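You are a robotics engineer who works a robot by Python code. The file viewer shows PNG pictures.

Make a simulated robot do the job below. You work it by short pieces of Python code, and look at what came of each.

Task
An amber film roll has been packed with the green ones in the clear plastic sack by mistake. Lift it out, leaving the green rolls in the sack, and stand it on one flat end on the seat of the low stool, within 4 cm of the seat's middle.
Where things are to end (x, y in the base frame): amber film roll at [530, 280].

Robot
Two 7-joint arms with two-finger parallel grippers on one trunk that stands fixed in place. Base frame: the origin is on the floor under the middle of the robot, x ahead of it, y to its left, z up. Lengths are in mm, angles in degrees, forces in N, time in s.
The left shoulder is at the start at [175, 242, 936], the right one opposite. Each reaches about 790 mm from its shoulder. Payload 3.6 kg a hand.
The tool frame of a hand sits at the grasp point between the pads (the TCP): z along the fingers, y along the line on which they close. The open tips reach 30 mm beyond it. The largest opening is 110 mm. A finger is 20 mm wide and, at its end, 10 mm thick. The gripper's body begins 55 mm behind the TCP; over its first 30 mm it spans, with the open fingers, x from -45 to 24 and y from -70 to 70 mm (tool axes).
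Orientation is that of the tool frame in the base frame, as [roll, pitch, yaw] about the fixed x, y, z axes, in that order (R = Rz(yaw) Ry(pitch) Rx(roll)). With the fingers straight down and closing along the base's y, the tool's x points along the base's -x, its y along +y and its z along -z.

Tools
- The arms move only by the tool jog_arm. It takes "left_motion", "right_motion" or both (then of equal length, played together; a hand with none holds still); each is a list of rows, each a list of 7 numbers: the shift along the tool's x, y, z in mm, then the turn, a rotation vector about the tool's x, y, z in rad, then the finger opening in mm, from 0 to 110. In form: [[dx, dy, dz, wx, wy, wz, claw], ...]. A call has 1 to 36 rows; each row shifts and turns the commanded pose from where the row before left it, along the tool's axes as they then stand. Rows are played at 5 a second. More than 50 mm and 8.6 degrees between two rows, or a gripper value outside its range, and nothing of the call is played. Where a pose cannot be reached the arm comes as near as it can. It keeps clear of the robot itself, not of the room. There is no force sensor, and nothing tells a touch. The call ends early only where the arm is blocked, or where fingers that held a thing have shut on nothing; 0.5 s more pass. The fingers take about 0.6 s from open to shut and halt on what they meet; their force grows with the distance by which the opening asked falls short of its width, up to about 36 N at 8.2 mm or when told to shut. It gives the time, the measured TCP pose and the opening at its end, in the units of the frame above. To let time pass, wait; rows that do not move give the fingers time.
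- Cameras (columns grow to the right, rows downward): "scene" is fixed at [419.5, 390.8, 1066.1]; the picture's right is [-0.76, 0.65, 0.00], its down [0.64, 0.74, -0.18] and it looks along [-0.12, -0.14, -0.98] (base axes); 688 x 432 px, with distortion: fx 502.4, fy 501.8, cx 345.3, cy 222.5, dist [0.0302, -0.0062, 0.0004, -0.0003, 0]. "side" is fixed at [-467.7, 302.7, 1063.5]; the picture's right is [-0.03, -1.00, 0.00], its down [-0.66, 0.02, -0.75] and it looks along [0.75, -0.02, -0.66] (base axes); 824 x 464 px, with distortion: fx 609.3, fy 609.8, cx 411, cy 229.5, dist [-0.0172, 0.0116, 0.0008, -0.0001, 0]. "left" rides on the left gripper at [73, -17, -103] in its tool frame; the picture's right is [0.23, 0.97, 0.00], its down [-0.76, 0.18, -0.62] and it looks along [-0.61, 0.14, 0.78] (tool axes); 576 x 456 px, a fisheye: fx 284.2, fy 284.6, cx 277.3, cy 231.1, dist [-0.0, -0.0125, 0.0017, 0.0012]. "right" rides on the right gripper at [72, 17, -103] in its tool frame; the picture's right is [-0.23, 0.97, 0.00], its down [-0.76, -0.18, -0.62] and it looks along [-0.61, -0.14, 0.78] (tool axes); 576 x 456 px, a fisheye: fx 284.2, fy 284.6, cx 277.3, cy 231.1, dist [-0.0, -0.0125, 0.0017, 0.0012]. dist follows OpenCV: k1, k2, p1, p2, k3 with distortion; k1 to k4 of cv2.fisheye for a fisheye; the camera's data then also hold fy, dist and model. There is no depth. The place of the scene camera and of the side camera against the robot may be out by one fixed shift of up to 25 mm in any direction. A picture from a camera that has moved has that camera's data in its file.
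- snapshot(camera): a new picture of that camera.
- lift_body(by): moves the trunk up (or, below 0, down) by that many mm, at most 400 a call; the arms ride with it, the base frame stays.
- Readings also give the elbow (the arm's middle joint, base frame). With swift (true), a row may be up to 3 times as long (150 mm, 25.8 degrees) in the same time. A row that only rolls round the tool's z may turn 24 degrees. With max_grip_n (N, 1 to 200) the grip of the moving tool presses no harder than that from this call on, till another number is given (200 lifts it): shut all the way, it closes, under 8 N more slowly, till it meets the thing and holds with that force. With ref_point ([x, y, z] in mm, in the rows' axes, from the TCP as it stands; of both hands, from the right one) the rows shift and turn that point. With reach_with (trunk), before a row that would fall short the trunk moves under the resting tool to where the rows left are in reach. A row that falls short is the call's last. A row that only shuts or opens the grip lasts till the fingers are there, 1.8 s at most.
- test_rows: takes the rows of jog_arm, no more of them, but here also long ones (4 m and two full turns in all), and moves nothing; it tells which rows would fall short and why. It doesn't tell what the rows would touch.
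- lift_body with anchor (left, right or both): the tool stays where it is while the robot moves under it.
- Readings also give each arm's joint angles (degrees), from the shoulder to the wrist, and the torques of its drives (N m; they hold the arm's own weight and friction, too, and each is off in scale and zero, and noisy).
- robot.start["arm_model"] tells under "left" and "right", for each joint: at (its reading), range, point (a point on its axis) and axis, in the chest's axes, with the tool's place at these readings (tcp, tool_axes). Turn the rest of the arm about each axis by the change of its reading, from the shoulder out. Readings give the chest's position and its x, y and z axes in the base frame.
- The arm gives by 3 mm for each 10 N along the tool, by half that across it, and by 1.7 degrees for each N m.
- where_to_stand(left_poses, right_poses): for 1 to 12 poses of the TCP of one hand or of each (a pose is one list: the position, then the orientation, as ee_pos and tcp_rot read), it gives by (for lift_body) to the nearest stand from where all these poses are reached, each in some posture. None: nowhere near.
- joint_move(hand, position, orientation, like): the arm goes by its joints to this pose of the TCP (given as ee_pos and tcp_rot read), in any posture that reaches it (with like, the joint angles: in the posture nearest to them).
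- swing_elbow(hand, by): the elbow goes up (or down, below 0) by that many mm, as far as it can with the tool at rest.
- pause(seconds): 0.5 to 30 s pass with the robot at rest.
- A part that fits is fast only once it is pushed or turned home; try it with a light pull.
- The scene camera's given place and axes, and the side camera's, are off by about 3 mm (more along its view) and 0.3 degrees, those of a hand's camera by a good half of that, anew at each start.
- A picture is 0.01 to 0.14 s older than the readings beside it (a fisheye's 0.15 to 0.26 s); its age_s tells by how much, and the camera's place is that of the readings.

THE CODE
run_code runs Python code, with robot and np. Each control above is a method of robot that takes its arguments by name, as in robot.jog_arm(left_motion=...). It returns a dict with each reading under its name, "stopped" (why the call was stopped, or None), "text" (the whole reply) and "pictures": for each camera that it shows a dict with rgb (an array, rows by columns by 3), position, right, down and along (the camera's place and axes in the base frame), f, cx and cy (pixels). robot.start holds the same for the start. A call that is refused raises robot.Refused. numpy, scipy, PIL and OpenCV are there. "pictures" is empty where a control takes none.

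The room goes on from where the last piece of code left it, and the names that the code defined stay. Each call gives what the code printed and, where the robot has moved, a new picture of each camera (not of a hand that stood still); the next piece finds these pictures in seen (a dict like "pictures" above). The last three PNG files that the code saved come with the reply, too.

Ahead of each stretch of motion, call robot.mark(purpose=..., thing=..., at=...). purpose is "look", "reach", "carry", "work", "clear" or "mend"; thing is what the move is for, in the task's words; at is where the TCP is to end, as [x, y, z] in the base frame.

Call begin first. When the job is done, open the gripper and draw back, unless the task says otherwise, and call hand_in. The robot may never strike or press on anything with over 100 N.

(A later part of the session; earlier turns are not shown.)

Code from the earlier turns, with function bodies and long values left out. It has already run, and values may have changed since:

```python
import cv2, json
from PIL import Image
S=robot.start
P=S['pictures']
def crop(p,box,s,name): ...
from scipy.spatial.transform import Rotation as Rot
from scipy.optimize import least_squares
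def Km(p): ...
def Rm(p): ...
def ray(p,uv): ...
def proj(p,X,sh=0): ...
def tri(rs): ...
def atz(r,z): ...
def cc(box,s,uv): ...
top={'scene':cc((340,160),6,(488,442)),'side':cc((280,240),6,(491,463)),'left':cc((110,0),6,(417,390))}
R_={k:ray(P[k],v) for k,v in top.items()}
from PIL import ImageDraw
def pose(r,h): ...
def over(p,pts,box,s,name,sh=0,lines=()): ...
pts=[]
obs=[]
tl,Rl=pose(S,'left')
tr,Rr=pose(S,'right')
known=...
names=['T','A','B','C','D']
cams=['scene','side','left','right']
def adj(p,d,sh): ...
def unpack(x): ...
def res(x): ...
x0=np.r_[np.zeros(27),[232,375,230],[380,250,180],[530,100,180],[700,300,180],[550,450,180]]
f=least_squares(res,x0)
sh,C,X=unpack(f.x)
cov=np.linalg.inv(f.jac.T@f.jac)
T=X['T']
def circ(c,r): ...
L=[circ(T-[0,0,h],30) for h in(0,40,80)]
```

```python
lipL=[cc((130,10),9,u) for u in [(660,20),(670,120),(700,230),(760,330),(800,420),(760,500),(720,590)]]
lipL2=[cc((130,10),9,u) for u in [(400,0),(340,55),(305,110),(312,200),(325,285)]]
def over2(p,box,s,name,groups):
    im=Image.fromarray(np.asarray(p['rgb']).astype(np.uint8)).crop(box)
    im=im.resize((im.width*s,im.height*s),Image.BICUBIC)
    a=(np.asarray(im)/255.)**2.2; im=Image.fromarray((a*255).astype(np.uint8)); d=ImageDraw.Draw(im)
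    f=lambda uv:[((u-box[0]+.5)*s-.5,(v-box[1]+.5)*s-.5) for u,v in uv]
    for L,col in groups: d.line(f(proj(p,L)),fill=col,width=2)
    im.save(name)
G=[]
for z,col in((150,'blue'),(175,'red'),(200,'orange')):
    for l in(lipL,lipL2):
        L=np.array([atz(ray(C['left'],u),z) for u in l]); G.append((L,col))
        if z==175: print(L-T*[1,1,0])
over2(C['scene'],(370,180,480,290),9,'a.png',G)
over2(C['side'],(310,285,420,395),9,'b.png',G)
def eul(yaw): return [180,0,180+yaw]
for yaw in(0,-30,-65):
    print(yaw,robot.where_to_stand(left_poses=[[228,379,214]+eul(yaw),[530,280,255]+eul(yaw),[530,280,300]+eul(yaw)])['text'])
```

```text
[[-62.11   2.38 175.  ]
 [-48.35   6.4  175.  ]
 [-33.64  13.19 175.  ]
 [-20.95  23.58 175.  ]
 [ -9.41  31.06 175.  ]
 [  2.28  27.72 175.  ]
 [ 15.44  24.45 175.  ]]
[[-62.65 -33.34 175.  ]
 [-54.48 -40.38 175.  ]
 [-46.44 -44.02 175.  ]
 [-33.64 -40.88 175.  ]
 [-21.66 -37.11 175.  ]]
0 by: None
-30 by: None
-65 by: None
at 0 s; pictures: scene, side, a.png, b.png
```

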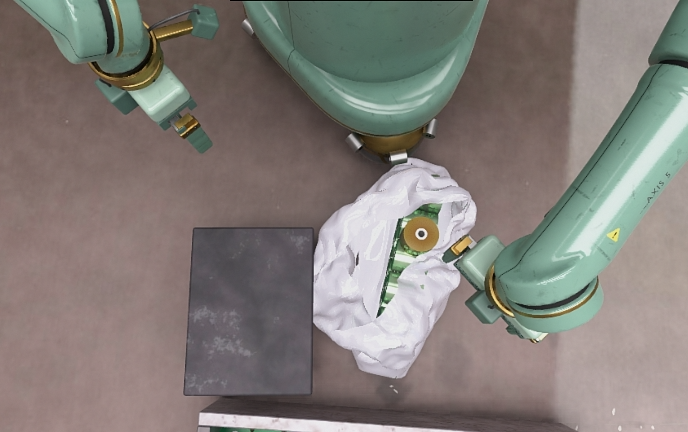

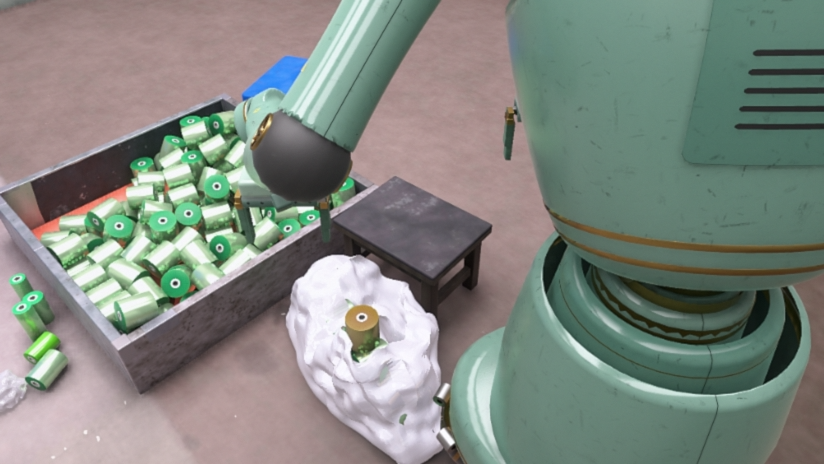

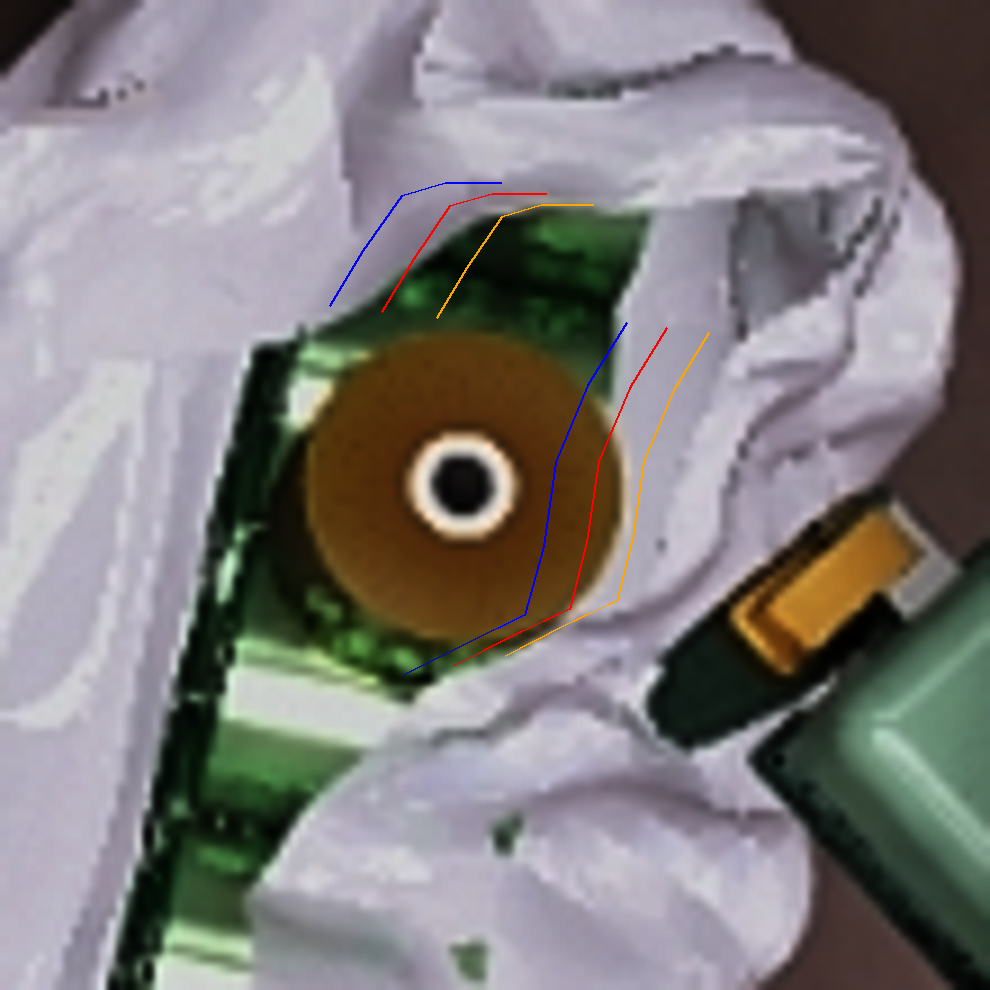

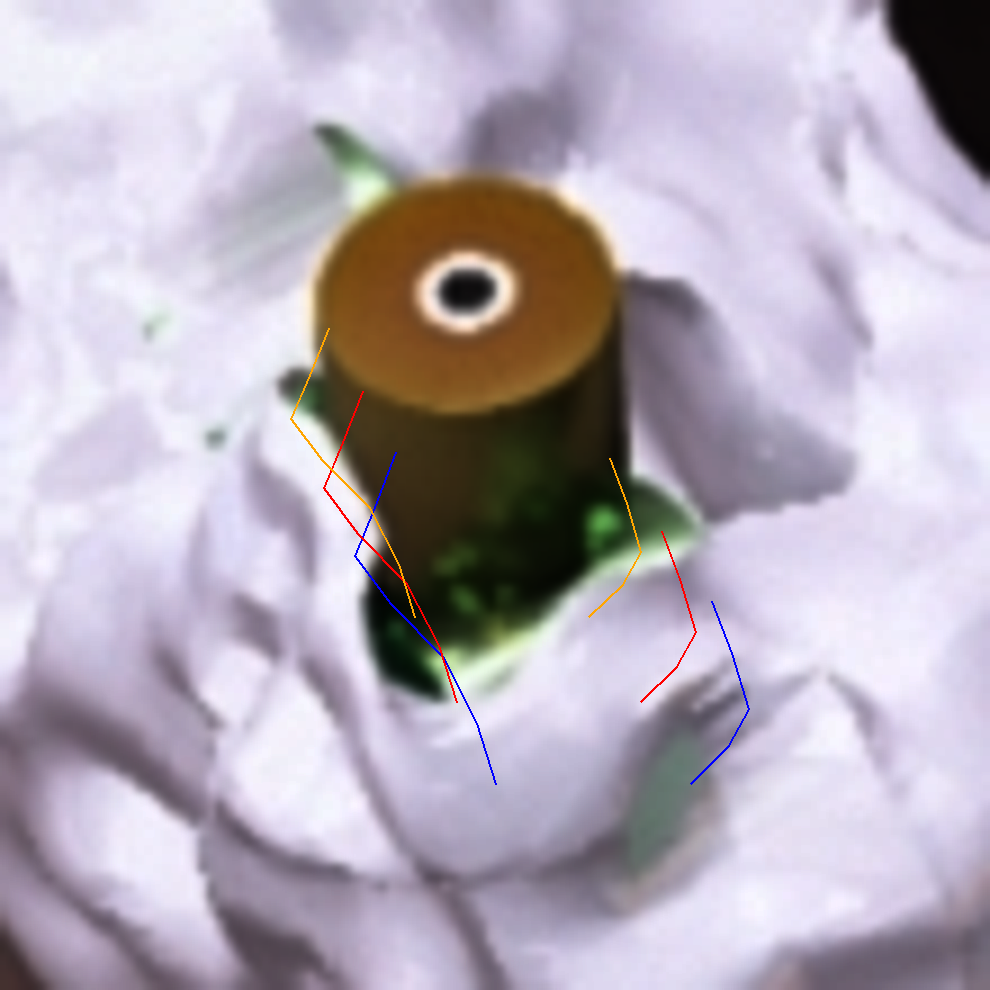

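```python
for yaw in(0,-45,-70,-90,110,90):
    print(yaw,[robot.where_to_stand(left_poses=[p+eul(yaw)])['text'] for p in([228,379,214],[228,379,330],[530,280,255],[530,280,300],[510,280,260])])
for yaw in(0,-70,110):
    print('R',yaw,[robot.where_to_stand(right_poses=[p+eul(yaw)])['text'] for p in([228,379,214],[530,280,255])])
```

```text
0 ['by: 0.0', 'by: 0.0', 'by: None', 'by: 0.0', 'by: None']
-45 ['by: 0.0', 'by: 0.0', 'by: None', 'by: 0.0', 'by: None']
-70 ['by: 0.0', 'by: 0.0', 'by: None', 'by: 0.0', 'by: None']
-90 ['by: 0.0', 'by: 0.0', 'by: None', 'by: 0.0', 'by: None']
110 ['by: 0.0', 'by: 0.0', 'by: None', 'by: 0.0', 'by: None']
90 ['by: 0.0', 'by: 0.0', 'by: None', 'by: 0.0', 'by: None']
R 0 ['by: None', 'by: None']
R -70 ['by: None', 'by: None']
R 110 ['by: None', 'by: None']
at 0 s; pictures: scene, side
```

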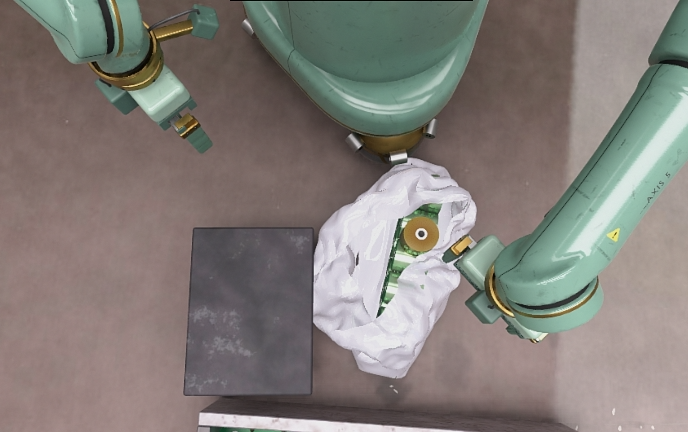

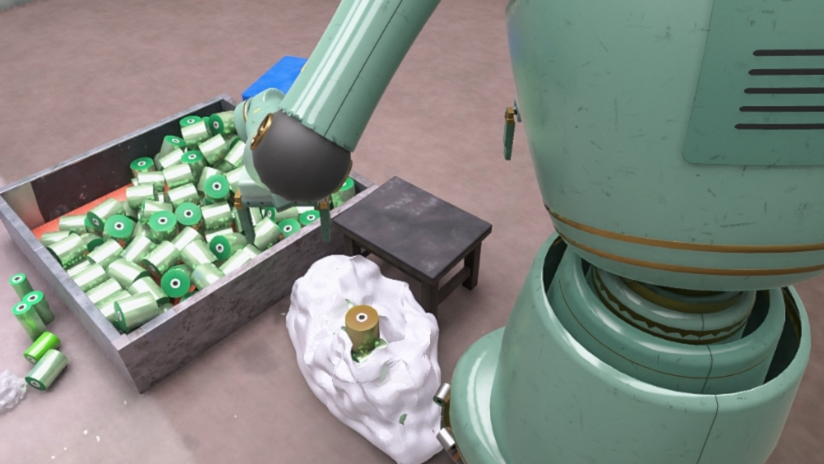

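```python
R0=np.diag([-1.,1,-1])
def Rt(yaw,lean): # fingers lean toward the hand's "forward" (-tool x)
    return Rot.from_euler('z',yaw,degrees=True).as_matrix()@Rot.from_euler('y',-lean,degrees=True).as_matrix()@R0
def rows_from(p,R,seq):
    rows=[]
    for q,Q,w in seq:
        q=np.array(q,float)
        rows.append([*map(float,R.T@(q-p)),*map(float,Rot.from_matrix(R.T@Q).as_rotvec()),float(w)]); p,R=q,Q
    return rows
def e(R): return list(map(float,Rot.from_matrix(R).as_euler('xyz',degrees=True)))
print(Rt(0,15)[:,2])
for yaw,lean,yaw2 in[(-65,0,-65),(-65,10,0),(-65,15,0),(-65,20,0),(-65,15,-20)]:
    seq=[([228,379,300],Rt(yaw,lean),85),([228,379,214],Rt(yaw,lean),85),([228,379,340],Rt(yaw,lean),85),([530,280,330],Rt(yaw2,lean),85),([530,280,250],Rt(yaw2,lean),85)]
    r=robot.test_rows(left_motion=rows_from(tl,Rl,seq))
    print(yaw,lean,yaw2,r['text'])
    print('   ',robot.where_to_stand(left_poses=[seq[1][0]+e(seq[1][1])])['text'],robot.where_to_stand(left_poses=[seq[-1][0]+e(seq[-1][1])])['text'])
```

```text
[ 0.26  0.   -0.97]
-65 0 -65 left hand would fall short: row 5 (row 5: the arm is stretched; short by 7.0 mm and 0.0 degrees; the last pose is in reach with the trunk moved by -50.0 mm; with reach_with the robot looks for a place from which the rows are in reach)
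    by: 0.0 by: None
-65 10 0 every row is in reach
    by: 0.0 by: None
-65 15 0 every row is in reach
    by: 0.0 by: None
-65 20 0 every row is in reach
    by: None by: None
-65 15 -20 every row is in reach
    by: 0.0 by: None
at 0 s; pictures: scene, side
```

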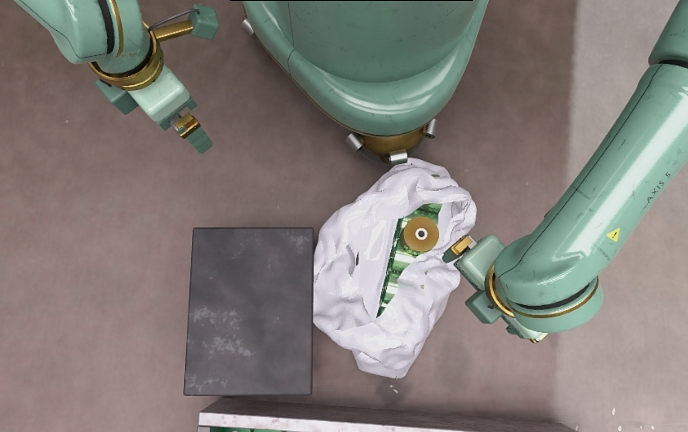

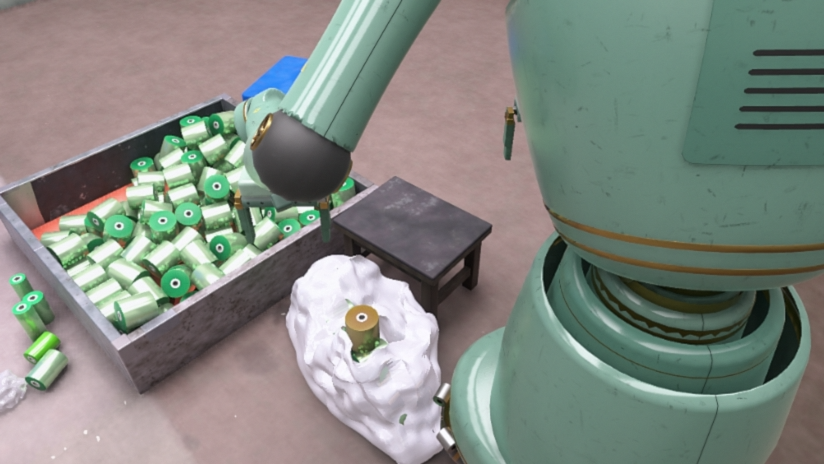

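```python
def smooth(s): return s*s*(3-2*s)
def bez(pts,s):
    pts=[np.array(p,float) for p in pts]
    while len(pts)>1: pts=[a+(b-a)*s for a,b in zip(pts,pts[1:])]
    return pts[0]
def slerp(A,B,s): return A@Rot.from_rotvec(Rot.from_matrix(A.T@B).as_rotvec()*s).as_matrix()
Rg=Rt(-80,0)
pre=np.array([T[0],T[1],285.])
robot.mark(purpose='reach',thing='amber film roll',at=[float(T[0]),float(T[1]),214.])
r=robot.lift_body(by=-50); print(r['text'])
p0,Ra=pose(r,'left')
N=16
seq=[]
for i in range(1,N+1):
    s=smooth(i/N)
    seq.append((bez([p0,[pre[0],pre[1],p0[2]-25],pre],s),slerp(Ra,Rg,s),110 if i<5 else max(80,110-5*(i-4))))
full=seq+[([228.5,379,214],Rg,80),([228,379,340],Rg,80),([530,280,330],Rg,80),([530,280,245],Rg,80)]
t=robot.test_rows(left_motion=rows_from(p0,Ra,full)); print(t['text'])
if 'every row is in reach' in t['text'] and r['stopped'] is None:
    r=robot.jog_arm(left_motion=rows_from(p0,Ra,seq)); print(r['text'])
```

```text
t: 1.2
left_ee_pos: [257.2, 488.4, 369.6]
left_tcp_rot: [179.9, -0.2, -179.9]
left_width: 109.8
left_joint angles: [-28.2, 49.8, 12.5, 104.9, 63.7, -59.4, 20.7]
left_joint torques: [-0.79, 7.05, 3.02, 1.91, 0.07, 0.01, -0.11]
left_elbow: [46.3, 481.4, 758.3]
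right_ee_pos: [409.0, 57.9, 419.4]
right_tcp_rot: [179.8, 0.2, 179.9]
right_width: 110.0
right_joint angles: [101.9, -9.1, -128.0, 92.7, -132.4, 68.2, -83.6]
right_joint torques: [10.47, -1.67, 5.87, 1.01, 0.14, -0.11, 0.08]
right_elbow: [480.0, -169.9, 771.3]
trunk travel left (down, up): [-8.0, 755.0]
chest position: [182.6, 0.0, 894.3]
chest axes: [[0.8626, -0.0001, -0.5059], [0.0, 1.0, -0.0002], [0.5059, 0.0001, 0.8626]]
every row is in reach
t: 4.7
left_ee_pos: [230.3, 380.1, 284.2]
left_tcp_rot: [-180.0, 0.3, 99.6]
left_width: 80.2
left_joint angles: [-9.2, 50.7, -26.4, 99.0, 35.0, -48.0, -30.9]
left_joint torques: [-0.88, 8.61, 1.66, 2.51, 0.02, -0.11, -0.03]
left_elbow: [84.9, 475.6, 709.3]
right_ee_pos: [407.9, 57.5, 418.2]
right_tcp_rot: [179.9, 0.1, 179.8]
right_width: 110.0
right_joint angles: [101.8, -9.1, -128.0, 92.6, -132.4, 68.2, -83.8]
right_joint torques: [10.5, -2.52, 5.8, 1.25, 0.0, 0.0, 0.03]
right_elbow: [483.5, -169.5, 772.1]
left joints allow a turn about the tool's z of: [230.0, -180.0]
trunk travel left (down, up): [-8.0, 755.0]
chest position: [182.9, 0.1, 894.1]
chest axes: [[0.8624, -0.0001, -0.5062], [0.0, 1.0, -0.0002], [0.5062, 0.0002, 0.8624]]
at 5 s; pictures: scene, right, left, side
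```

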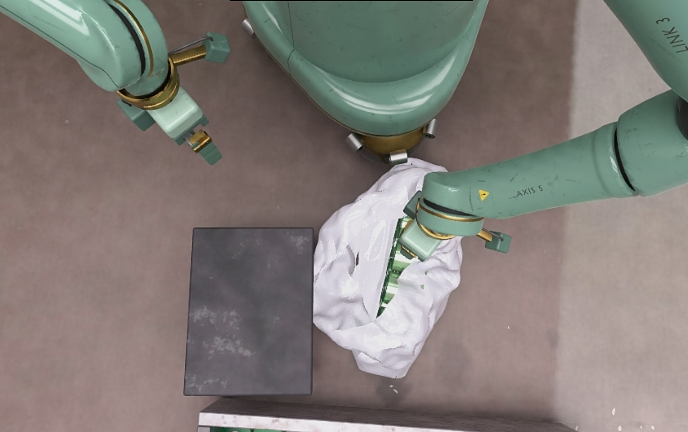

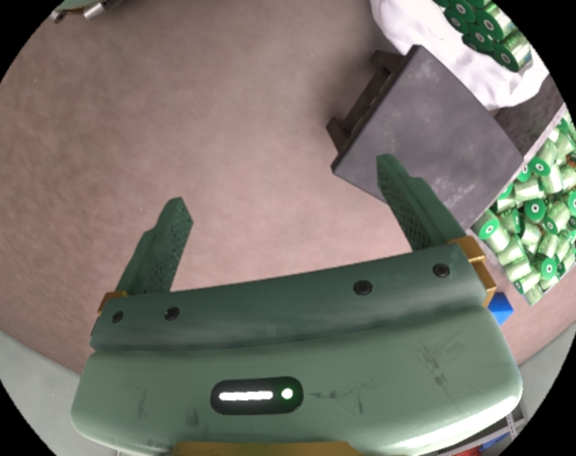

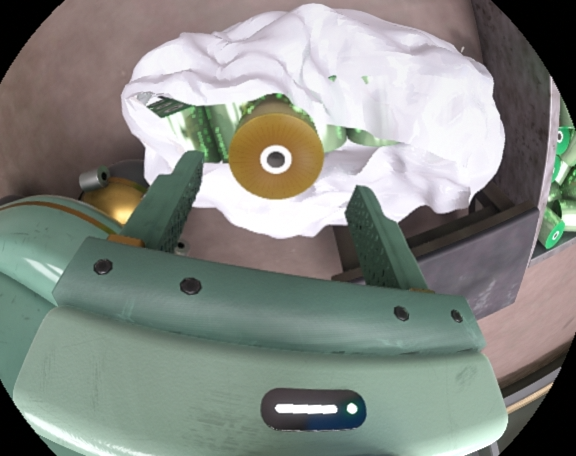

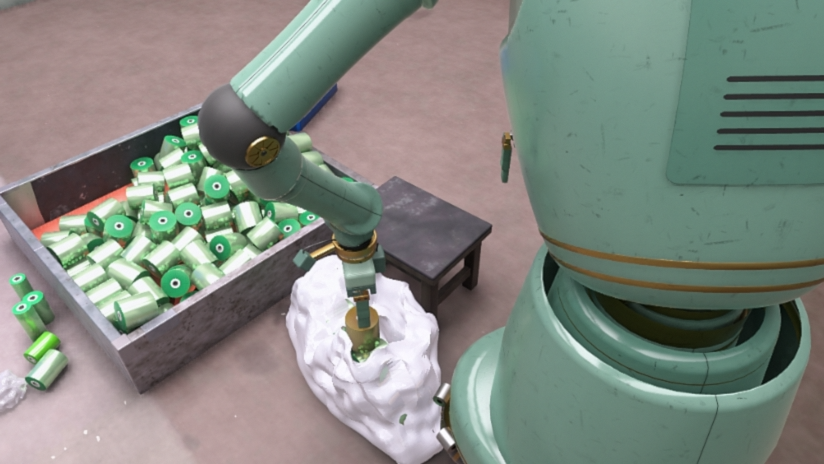

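```python
P1=dict(seen); r1=r
L1=P1['left']; print(L1['position'])
def rect(c,R,y0,y1,z): return np.array([c+R@[x,y,z] for x,y in[(-10,y0),(10,y0),(10,y1),(-10,y1),(-10,y0)]])
g=np.array([T[0],T[1],214])
Ls=[circ(T,30),circ(T,10),rect(g,Rg,30,50,30),rect(g,Rg,-30,-50,30)]
over(L1,[T],(170,50,390,230),5,'a.png',lines=Ls)
over(C['left'],[T],(130,0,260,140),7,'b.png',lines=Ls)
over(C['scene'],[T],(380,195,460,275),12,'c.png',lines=Ls)
```

```text
[200.5 447.8 386.3]
at 5 s; pictures: a.png, b.png, c.png
```

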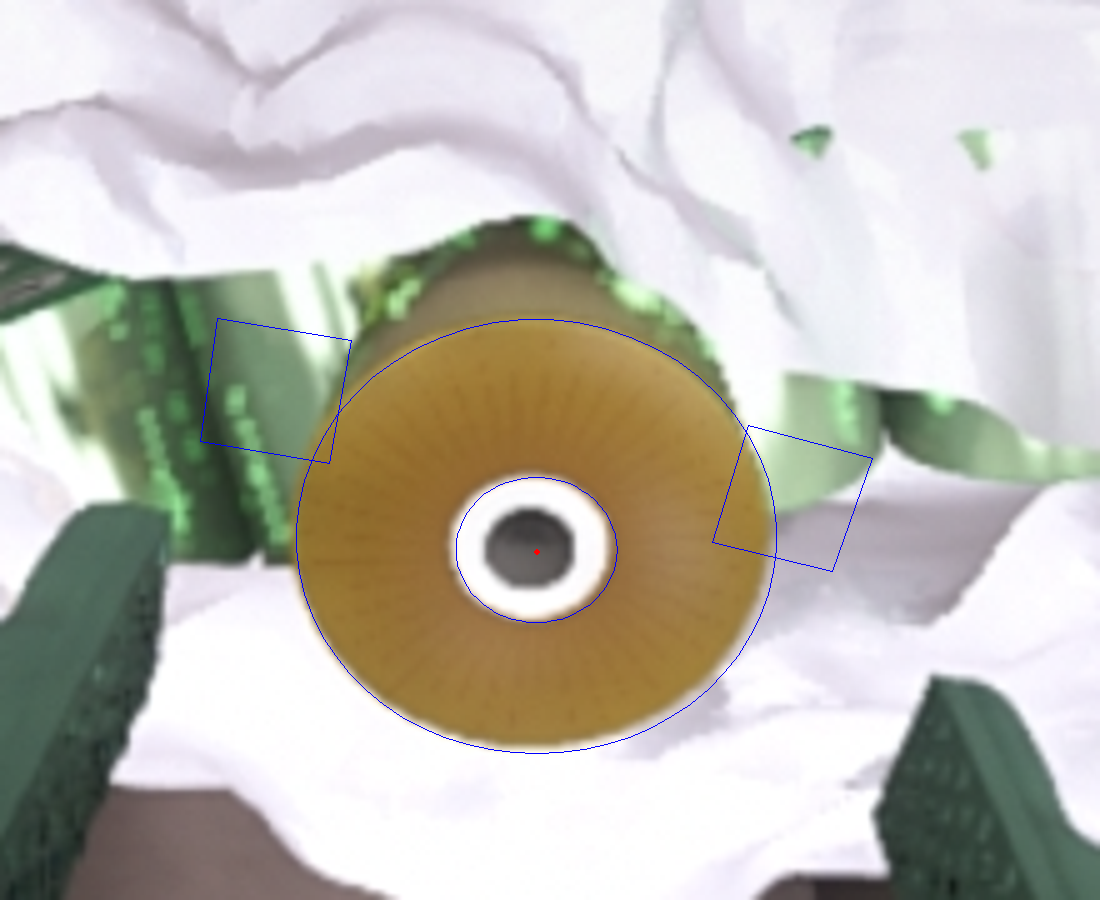

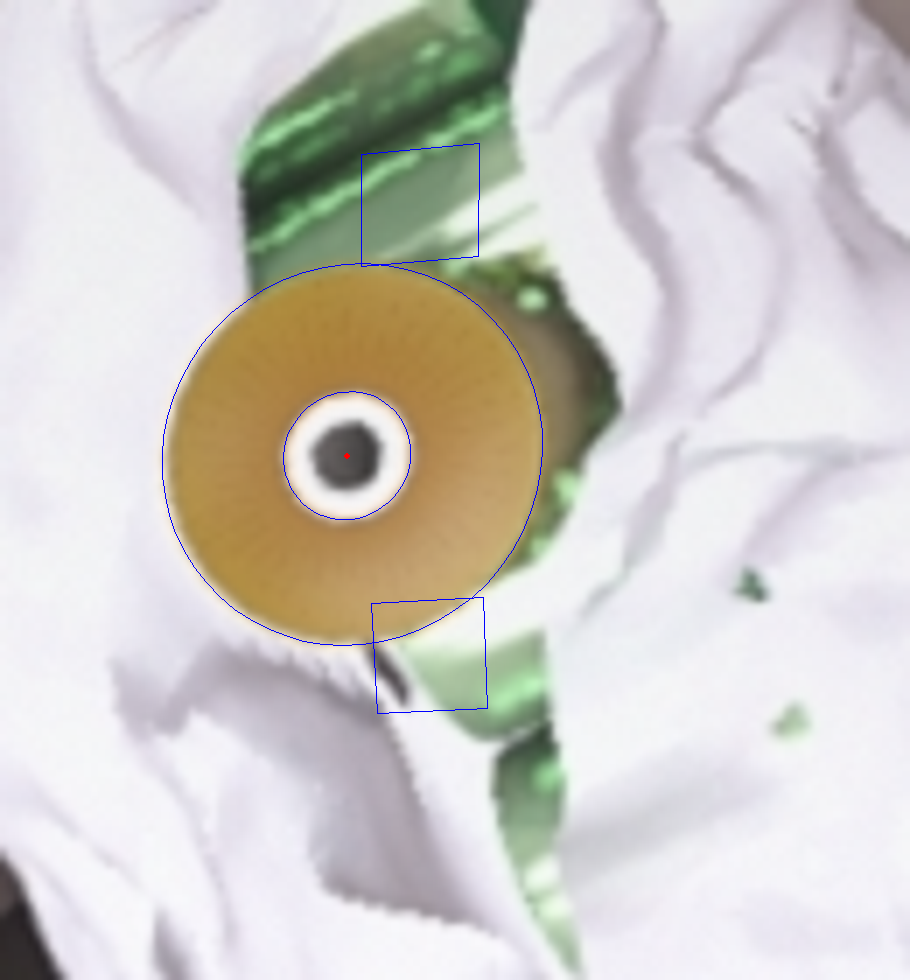

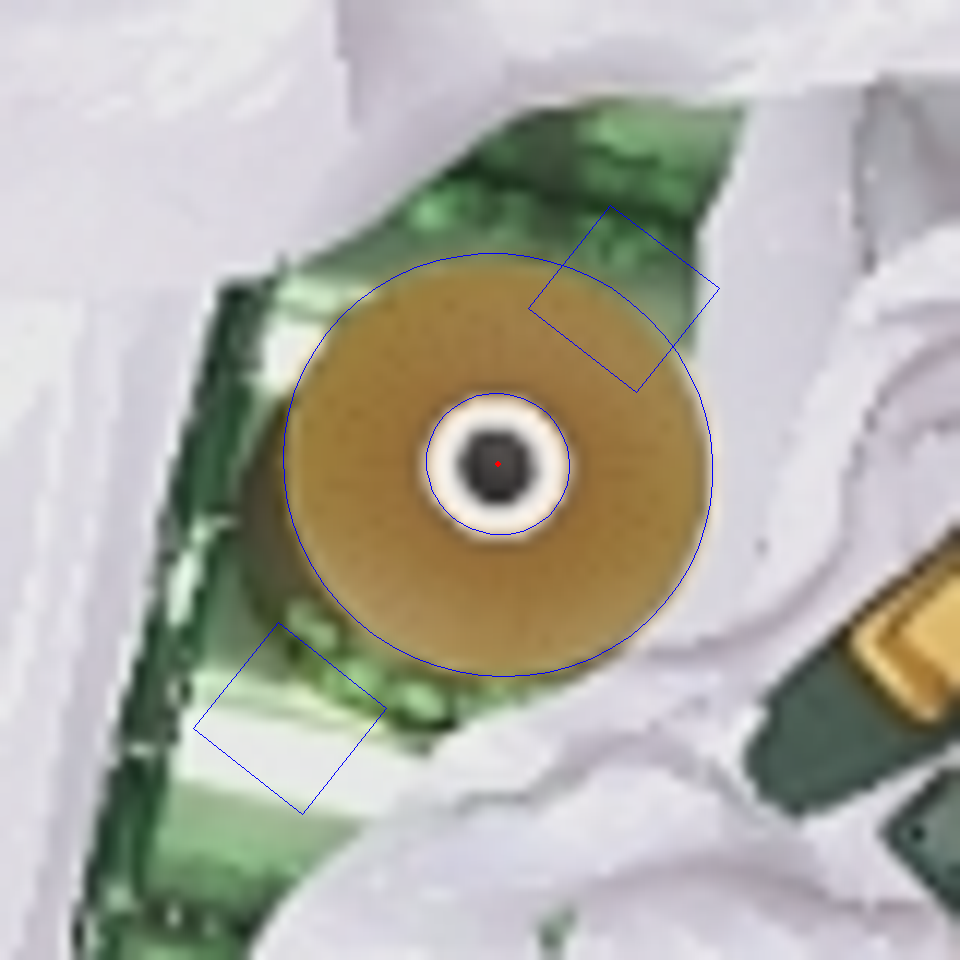

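```python
p0,Ra=pose(r,'left')
g=np.array([228.0,379.3,214.])
N=7
seq=[(p0+(g-p0)*smooth(i/N),slerp(Ra,Rg,i/N),76) for i in range(1,N+1)]
robot.mark(purpose='reach',thing='amber film roll',at=list(map(float,g)))
r=robot.jog_arm(left_motion=rows_from(p0,Ra,seq)); print(r['text'])
pa,_=pose(r,'left')
if r['stopped'] is None and np.linalg.norm(pa-g)<3.5:
    r=robot.jog_arm(left_motion=[[0,0,0,0,0,0,0]],max_grip_n=28); print(r['text'])
```

```text
t: 6.5
left_ee_pos: [226.5, 379.0, 212.2]
left_tcp_rot: [179.7, 0.0, 100.1]
left_width: 76.1
left_joint angles: [1.4, 41.4, -33.0, 78.6, 33.3, -38.3, -40.2]
left_joint torques: [-1.12, 8.52, 1.46, 2.06, -0.05, -0.02, -0.01]
left_elbow: [98.3, 437.7, 659.6]
right_ee_pos: [407.9, 57.5, 418.2]
right_tcp_rot: [179.9, 0.1, 179.8]
right_width: 110.0
right_joint angles: [101.8, -9.1, -128.0, 92.6, -132.4, 68.2, -83.8]
right_joint torques: [10.75, -2.78, 5.81, 1.36, -0.02, -0.04, -0.02]
right_elbow: [483.5, -169.5, 772.1]
left joints allow a turn about the tool's z of: [240.0, -180.0]
trunk travel left (down, up): [-8.0, 755.0]
chest position: [182.8, 0.1, 894.2]
chest axes: [[0.8624, -0.0001, -0.5062], [0.0, 1.0, -0.0002], [0.5062, 0.0002, 0.8624]]
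t: 7.9
left_ee_pos: [227.1, 379.5, 213.1]
left_tcp_rot: [179.8, 0.0, 100.1]
left_width: 59.6
left_joint angles: [1.5, 41.5, -33.1, 78.7, 33.6, -38.5, -40.2]
left_joint torques: [-0.82, 8.68, 1.57, 2.06, -0.08, -0.03, -0.04]
left_elbow: [104.2, 435.0, 660.2]
right_ee_pos: [407.9, 57.5, 418.2]
right_tcp_rot: [179.9, 0.1, 179.9]
right_width: 110.0
right_joint angles: [101.9, -9.1, -128.0, 92.6, -132.4, 68.2, -83.8]
right_joint torques: [11.07, -2.89, 6.09, 1.45, 0.03, -0.03, 0.0]
right_elbow: [483.5, -169.5, 772.1]
left joints allow a turn about the tool's z of: [240.0, -180.0]
trunk travel left (down, up): [-8.0, 755.0]
chest position: [182.9, 0.1, 894.1]
chest axes: [[0.8624, -0.0001, -0.5063], [0.0, 1.0, -0.0003], [0.5063, 0.0002, 0.8624]]
at 8 s; pictures: scene, left, side
```

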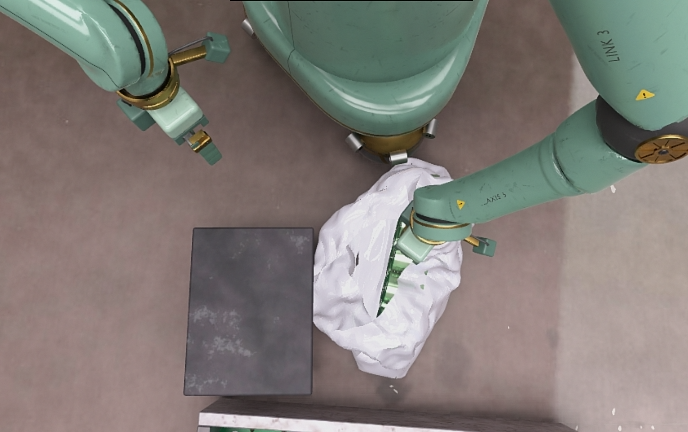

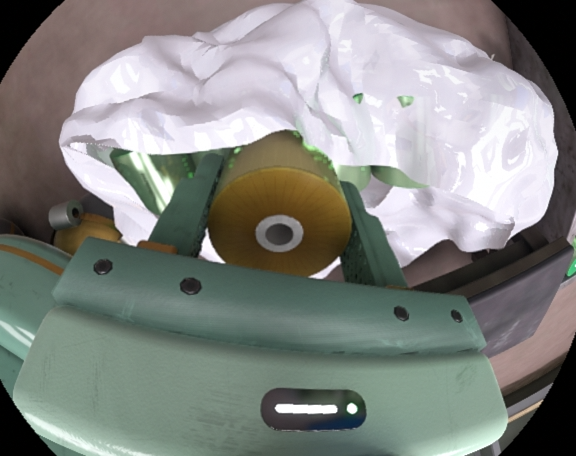

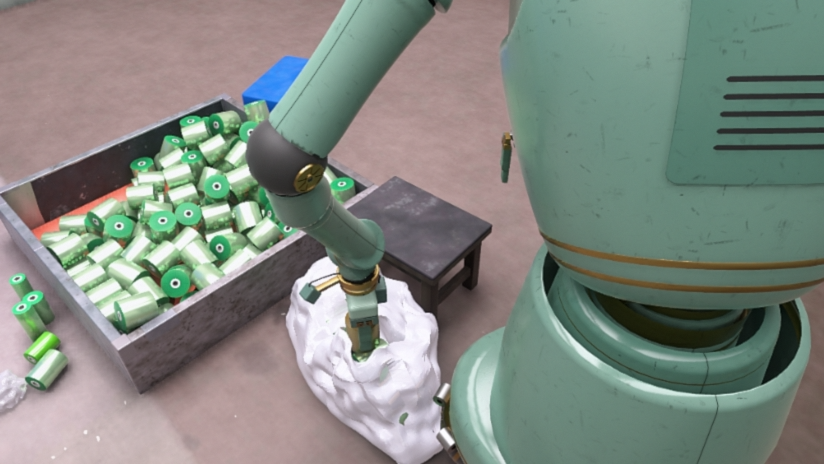

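```python
P2=dict(seen); r2=r
p0,Ra=pose(r,'left')
robot.mark(purpose='carry',thing='amber film roll',at=[530.,280.,255.])
up=np.array([232,375,340.])
N=10
seq=[(bez([p0,p0+[0,-3,60],p0+[0,-3,100],up],smooth(i/N)),Ra,0) for i in range(1,N+1)]
r=robot.jog_arm(left_motion=rows_from(p0,Ra,seq)); print(r['text'])
```

```text
t: 10.2
left_ee_pos: [231.5, 376.3, 341.8]
left_tcp_rot: [179.8, 0.0, 100.1]
left_width: 59.6
left_joint angles: [-19.3, 57.3, -19.0, 113.8, 35.7, -54.8, -22.1]
left_joint torques: [-0.84, 8.64, 1.61, 3.2, 0.06, -0.06, -0.08]
left_elbow: [80.6, 499.9, 746.1]
right_ee_pos: [407.9, 57.6, 418.2]
right_tcp_rot: [179.9, 0.1, 179.8]
right_width: 110.0
right_joint angles: [101.9, -9.1, -127.9, 92.7, -132.4, 68.2, -83.7]
right_joint torques: [10.92, -2.33, 5.75, 1.25, 0.08, -0.07, 0.07]
right_elbow: [482.2, -169.6, 769.8]
left joints allow a turn about the tool's z of: [180.0, -180.0]
trunk travel left (down, up): [-8.0, 755.0]
chest position: [183.1, 0.2, 893.8]
chest axes: [[0.862, -0.0002, -0.5068], [0.0, 1.0, -0.0003], [0.5068, 0.0003, 0.862]]
at 10 s; pictures: scene, left, side
```

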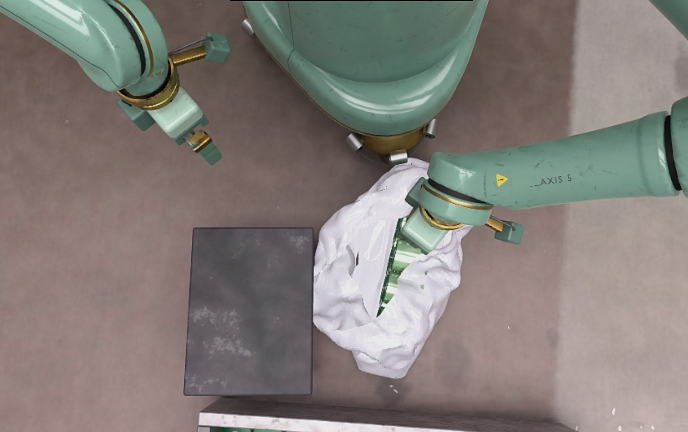

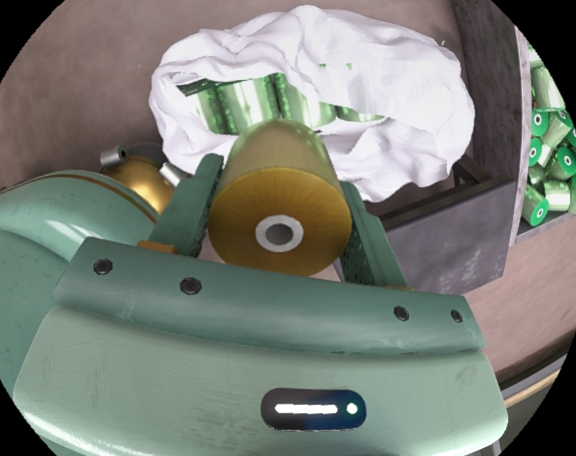

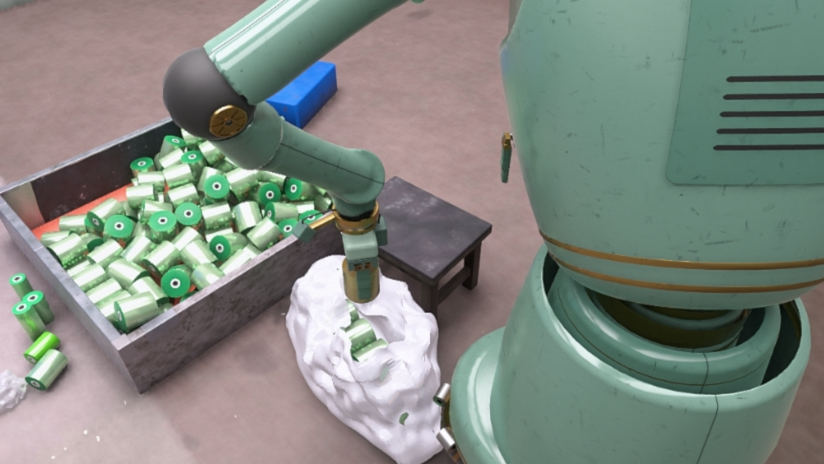

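```python
P3=dict(seen); r3=r
p3,R3=pose(r,'left'); p2,R2=pose(r2,'left')
off=R2.T@(np.array([227.8,379.4,224.2])-p2); print(off)
def withimg(c,p): q=dict(C[c]); q['rgb']=p[c]['rgb']; return q
Tt=p3+R3@off
Ls=[circ(Tt-[0,0,h],30) for h in(0,70,80,90)]
over(withimg('side',P3),[],(325,235,405,315),12,'a.png',lines=Ls)
over(P3['left'],[Tt],(190,100,370,290),6,'b.png',lines=Ls)
```

```text
[ -0.22   0.71 -11.1 ]
at 10 s; pictures: a.png, b.png
```

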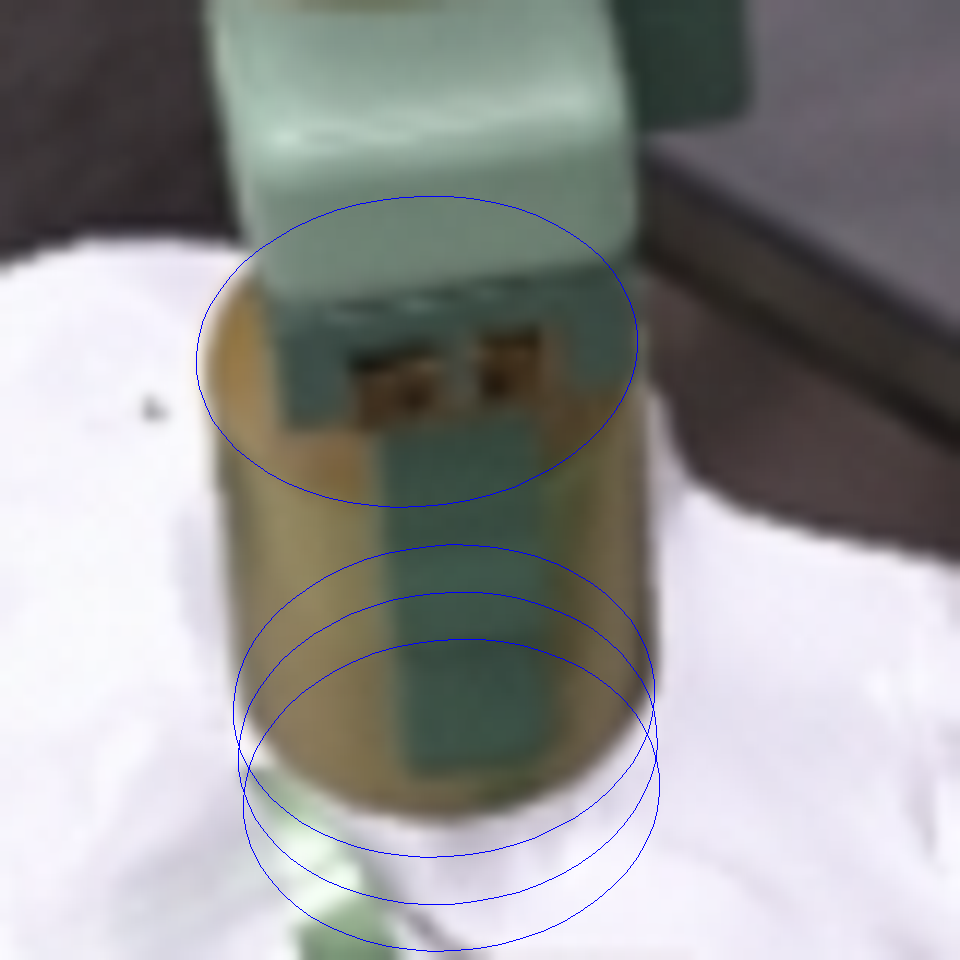

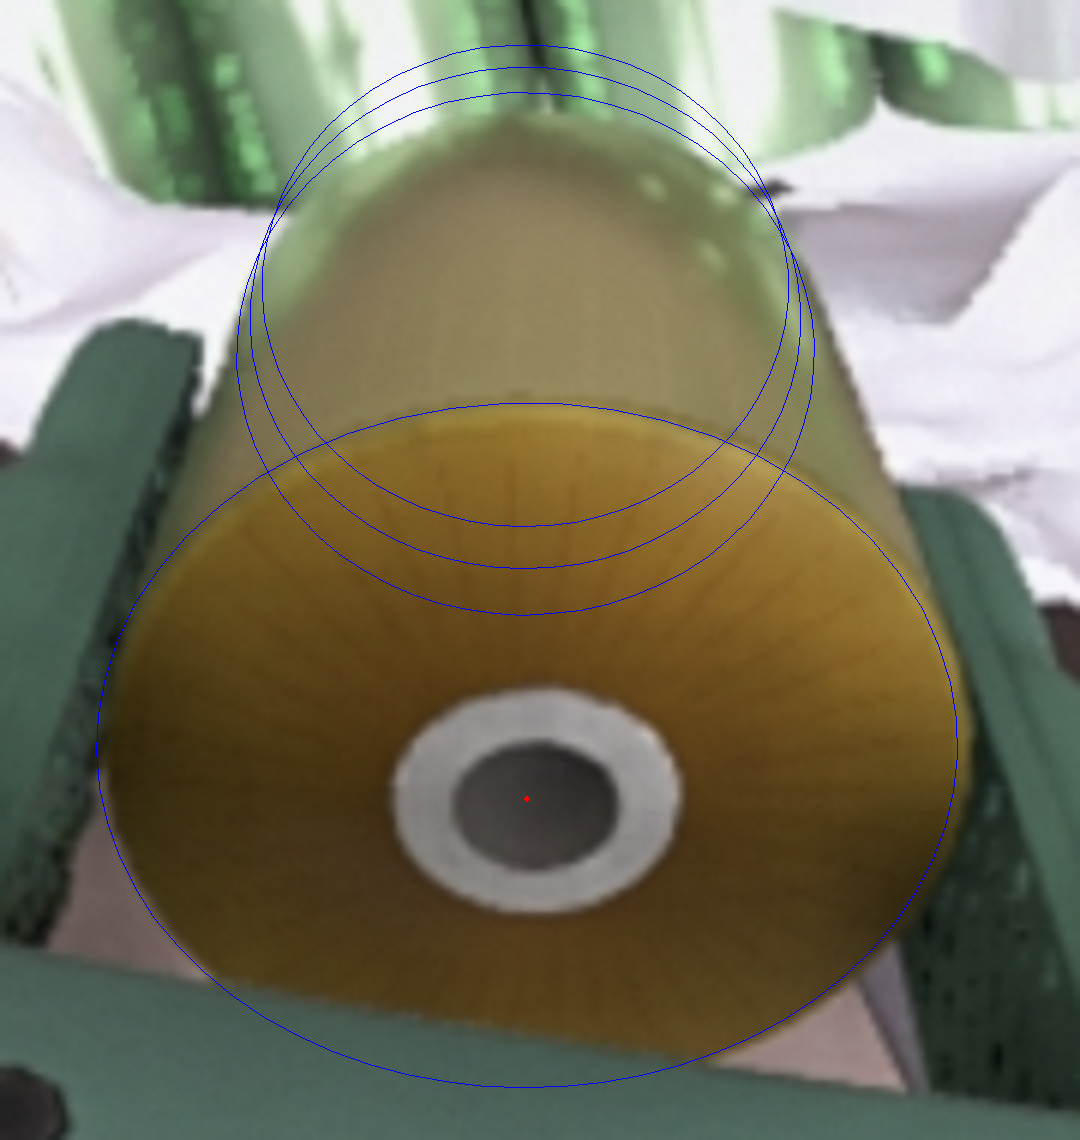

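```python
p0,Ra=pose(r,'left')
goal=np.array([529.,281.,234.5])
hov=goal+[0,0,14]
N=18
seq=[(bez([p0,[400,320,345],[529,281,350],[529,281,300],hov],smooth(i/N*0.93)/smooth(0.93)),slerp(Ra,Rg,i/N),0) for i in range(1,N+1)]
seq+=[(goal+[0,0,h],Rg,0) for h in(8,4,1.5,0)]
rows=rows_from(p0,Ra,seq)
print(np.array([s[0] for s in seq]), [round(np.linalg.norm(x[:3]),1) for x in rows])
t=robot.test_rows(left_motion=rows+[[0,0,5,0,0,0,0]]); print(t['text'])
if 'every row is in reach' in t['text']:
    robot.mark(purpose='carry',thing='amber film roll',at=list(map(float,goal)))
    r=robot.jog_arm(left_motion=rows); print(r['text'])
```

```text
[[236.77 374.54 341.9 ]
 [251.66 369.58 342.19]
 [274.56 362.01 342.62]
 [303.58 352.48 343.07]
 [336.57 341.74 343.27]
 [371.26 330.55 342.83]
 [405.4  319.64 341.31]
 [436.98 309.63 338.24]
 [464.41 301.   333.27]
 [486.7  294.04 326.25]
 [503.52 288.83 317.28]
 [515.17 285.23 306.72]
 [522.44 283.   295.17]
 [526.41 281.79 283.37]
 [528.22 281.24 272.1 ]
 [528.85 281.04 262.13]
 [528.99 281.   254.09]
 [529.   281.   248.5 ]
 [529.   281.   242.5 ]
 [529.   281.   238.5 ]
 [529.   281.   236.  ]
 [529.   281.   234.5 ]] [np.float64(5.6), np.float64(15.7), np.float64(24.1), np.float64(30.5), np.float64(34.7), np.float64(36.5), np.float64(35.9), np.float64(33.3), np.float64(29.2), np.float64(24.4), np.float64(19.8), np.float64(16.1), np.float64(13.8), np.float64(12.5), np.float64(11.4), np.float64(10.0), np.float64(8.0), np.float64(5.6), np.float64(6.0), np.float64(4.0), np.float64(2.5), np.float64(1.5)]
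every row is in reach
t: 15.0
left_ee_pos: [528.4, 279.9, 241.5]
left_tcp_rot: [-179.9, 0.0, 100.1]
left_width: 59.6
left_joint angles: [46.3, 20.2, -36.9, 53.0, 49.4, -68.4, -44.7]
left_joint torques: [5.59, 2.67, 1.44, 1.23, -0.42, 0.93, -0.01]
left_elbow: [302.8, 331.3, 604.6]
right_ee_pos: [407.3, 56.3, 418.9]
right_tcp_rot: [179.8, 0.2, 179.8]
right_width: 110.0
right_joint angles: [101.7, -9.1, -128.0, 92.4, -132.4, 68.1, -83.8]
right_joint torques: [11.08, -1.93, 5.85, 1.67, 0.08, -0.04, 0.02]
right_elbow: [483.5, -170.6, 773.5]
left joints allow a turn about the tool's z of: [130.0, -290.0]
trunk travel left (down, up): [-8.0, 755.0]
chest position: [180.9, -1.7, 894.9]
chest axes: [[0.8636, 0.0005, -0.5042], [-0.0002, 1.0, 0.0008], [0.5042, -0.0006, 0.8636]]
at 15 s; pictures: scene, left, side
```

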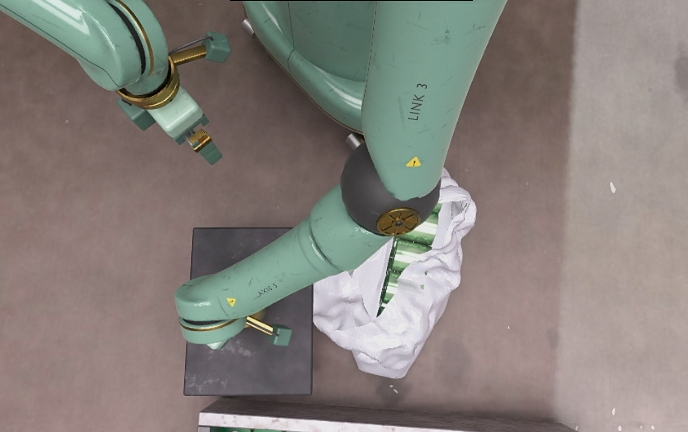

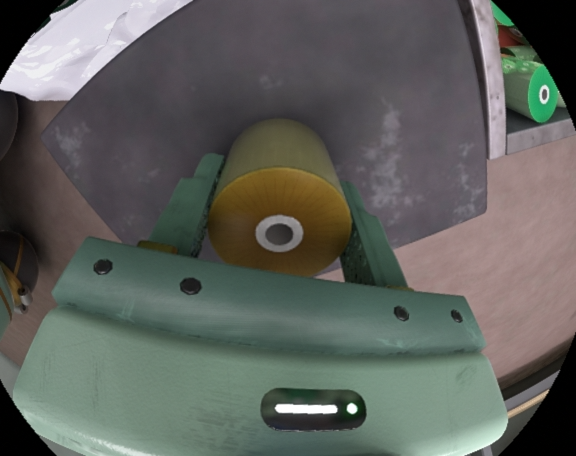

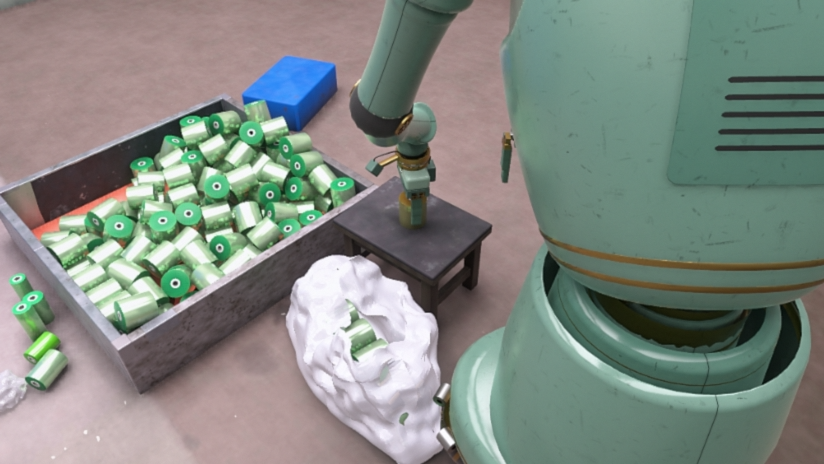

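```python
P4=dict(seen); r4=r
p4,R4=pose(r,'left'); Tt=p4+R4@off
def edge(dz):
    c=[X[n]+[0,0,dz] for n in 'ABCDA']; return np.vstack([np.linspace(a,b,30) for a,b in zip(c,c[1:])])
over(P4['left'],[],(0,0,576,330),3,'a.png',lines=[edge(0),edge(7)])
over(withimg('side',P4),[],(320,160,510,300),7,'b.png',lines=[edge(0),circ(Tt-[0,0,62],30)])
# vertical force estimate from the joint torques
am=S['arm_model']['left']
def fk(q):
    pts=np.array(am['point'],float); ax=np.array(am['axis'],float); tcp=np.array(am['tcp'],float)
    for i in range(7):
        Q=Rot.from_rotvec(ax[i]*np.radians(q[i]-am['at'][i])).as_matrix()
        for j in range(i+1,7): pts[j]=pts[i]+Q@(pts[j]-pts[i]); ax[j]=Q@ax[j]
        tcp=pts[i]+Q@(tcp-pts[i])
    return pts,ax,tcp
for rr in(S,r1,r2,r3,r4):
    pts,ax,tcp=fk(rr['left_joint angles']); A=np.array(rr['chest axes']); zc=A@[0,0,1.]
    J=np.array([np.cross(ax[i],tcp-pts[i])@zc for i in range(7)])/1000
    print(np.round(J,3),rr['left_joint torques'],'elbow load N',rr['left_joint torques'][3]/J[3])
```

```text
[ 0.08  0.18  0.19  0.2   0.    0.   -0.  ] [-1.31, 8.81, 3.37, 3.32, 0.05, -0.02, -0.08] elbow load N 16.59456548016717
[ 0.03  0.11  0.08  0.16  0.    0.   -0.  ] [-0.88, 8.61, 1.66, 2.51, 0.02, -0.11, -0.03] elbow load N 16.12925691102121
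[ 0.03  0.12  0.07  0.12 -0.    0.    0.  ] [-0.82, 8.68, 1.57, 2.06, -0.08, -0.03, -0.04] elbow load N 17.101119484698874
[ 0.03  0.09  0.08  0.18 -0.    0.    0.  ] [-0.84, 8.64, 1.61, 3.2, 0.06, -0.06, -0.08] elbow load N 18.08202358689054
[ 0.33  0.04  0.1   0.2   0.    0.   -0.  ] [5.59, 2.67, 1.44, 1.23, -0.42, 0.93, -0.01] elbow load N 6.274294551638867
at 15 s; pictures: a.png, b.png
```

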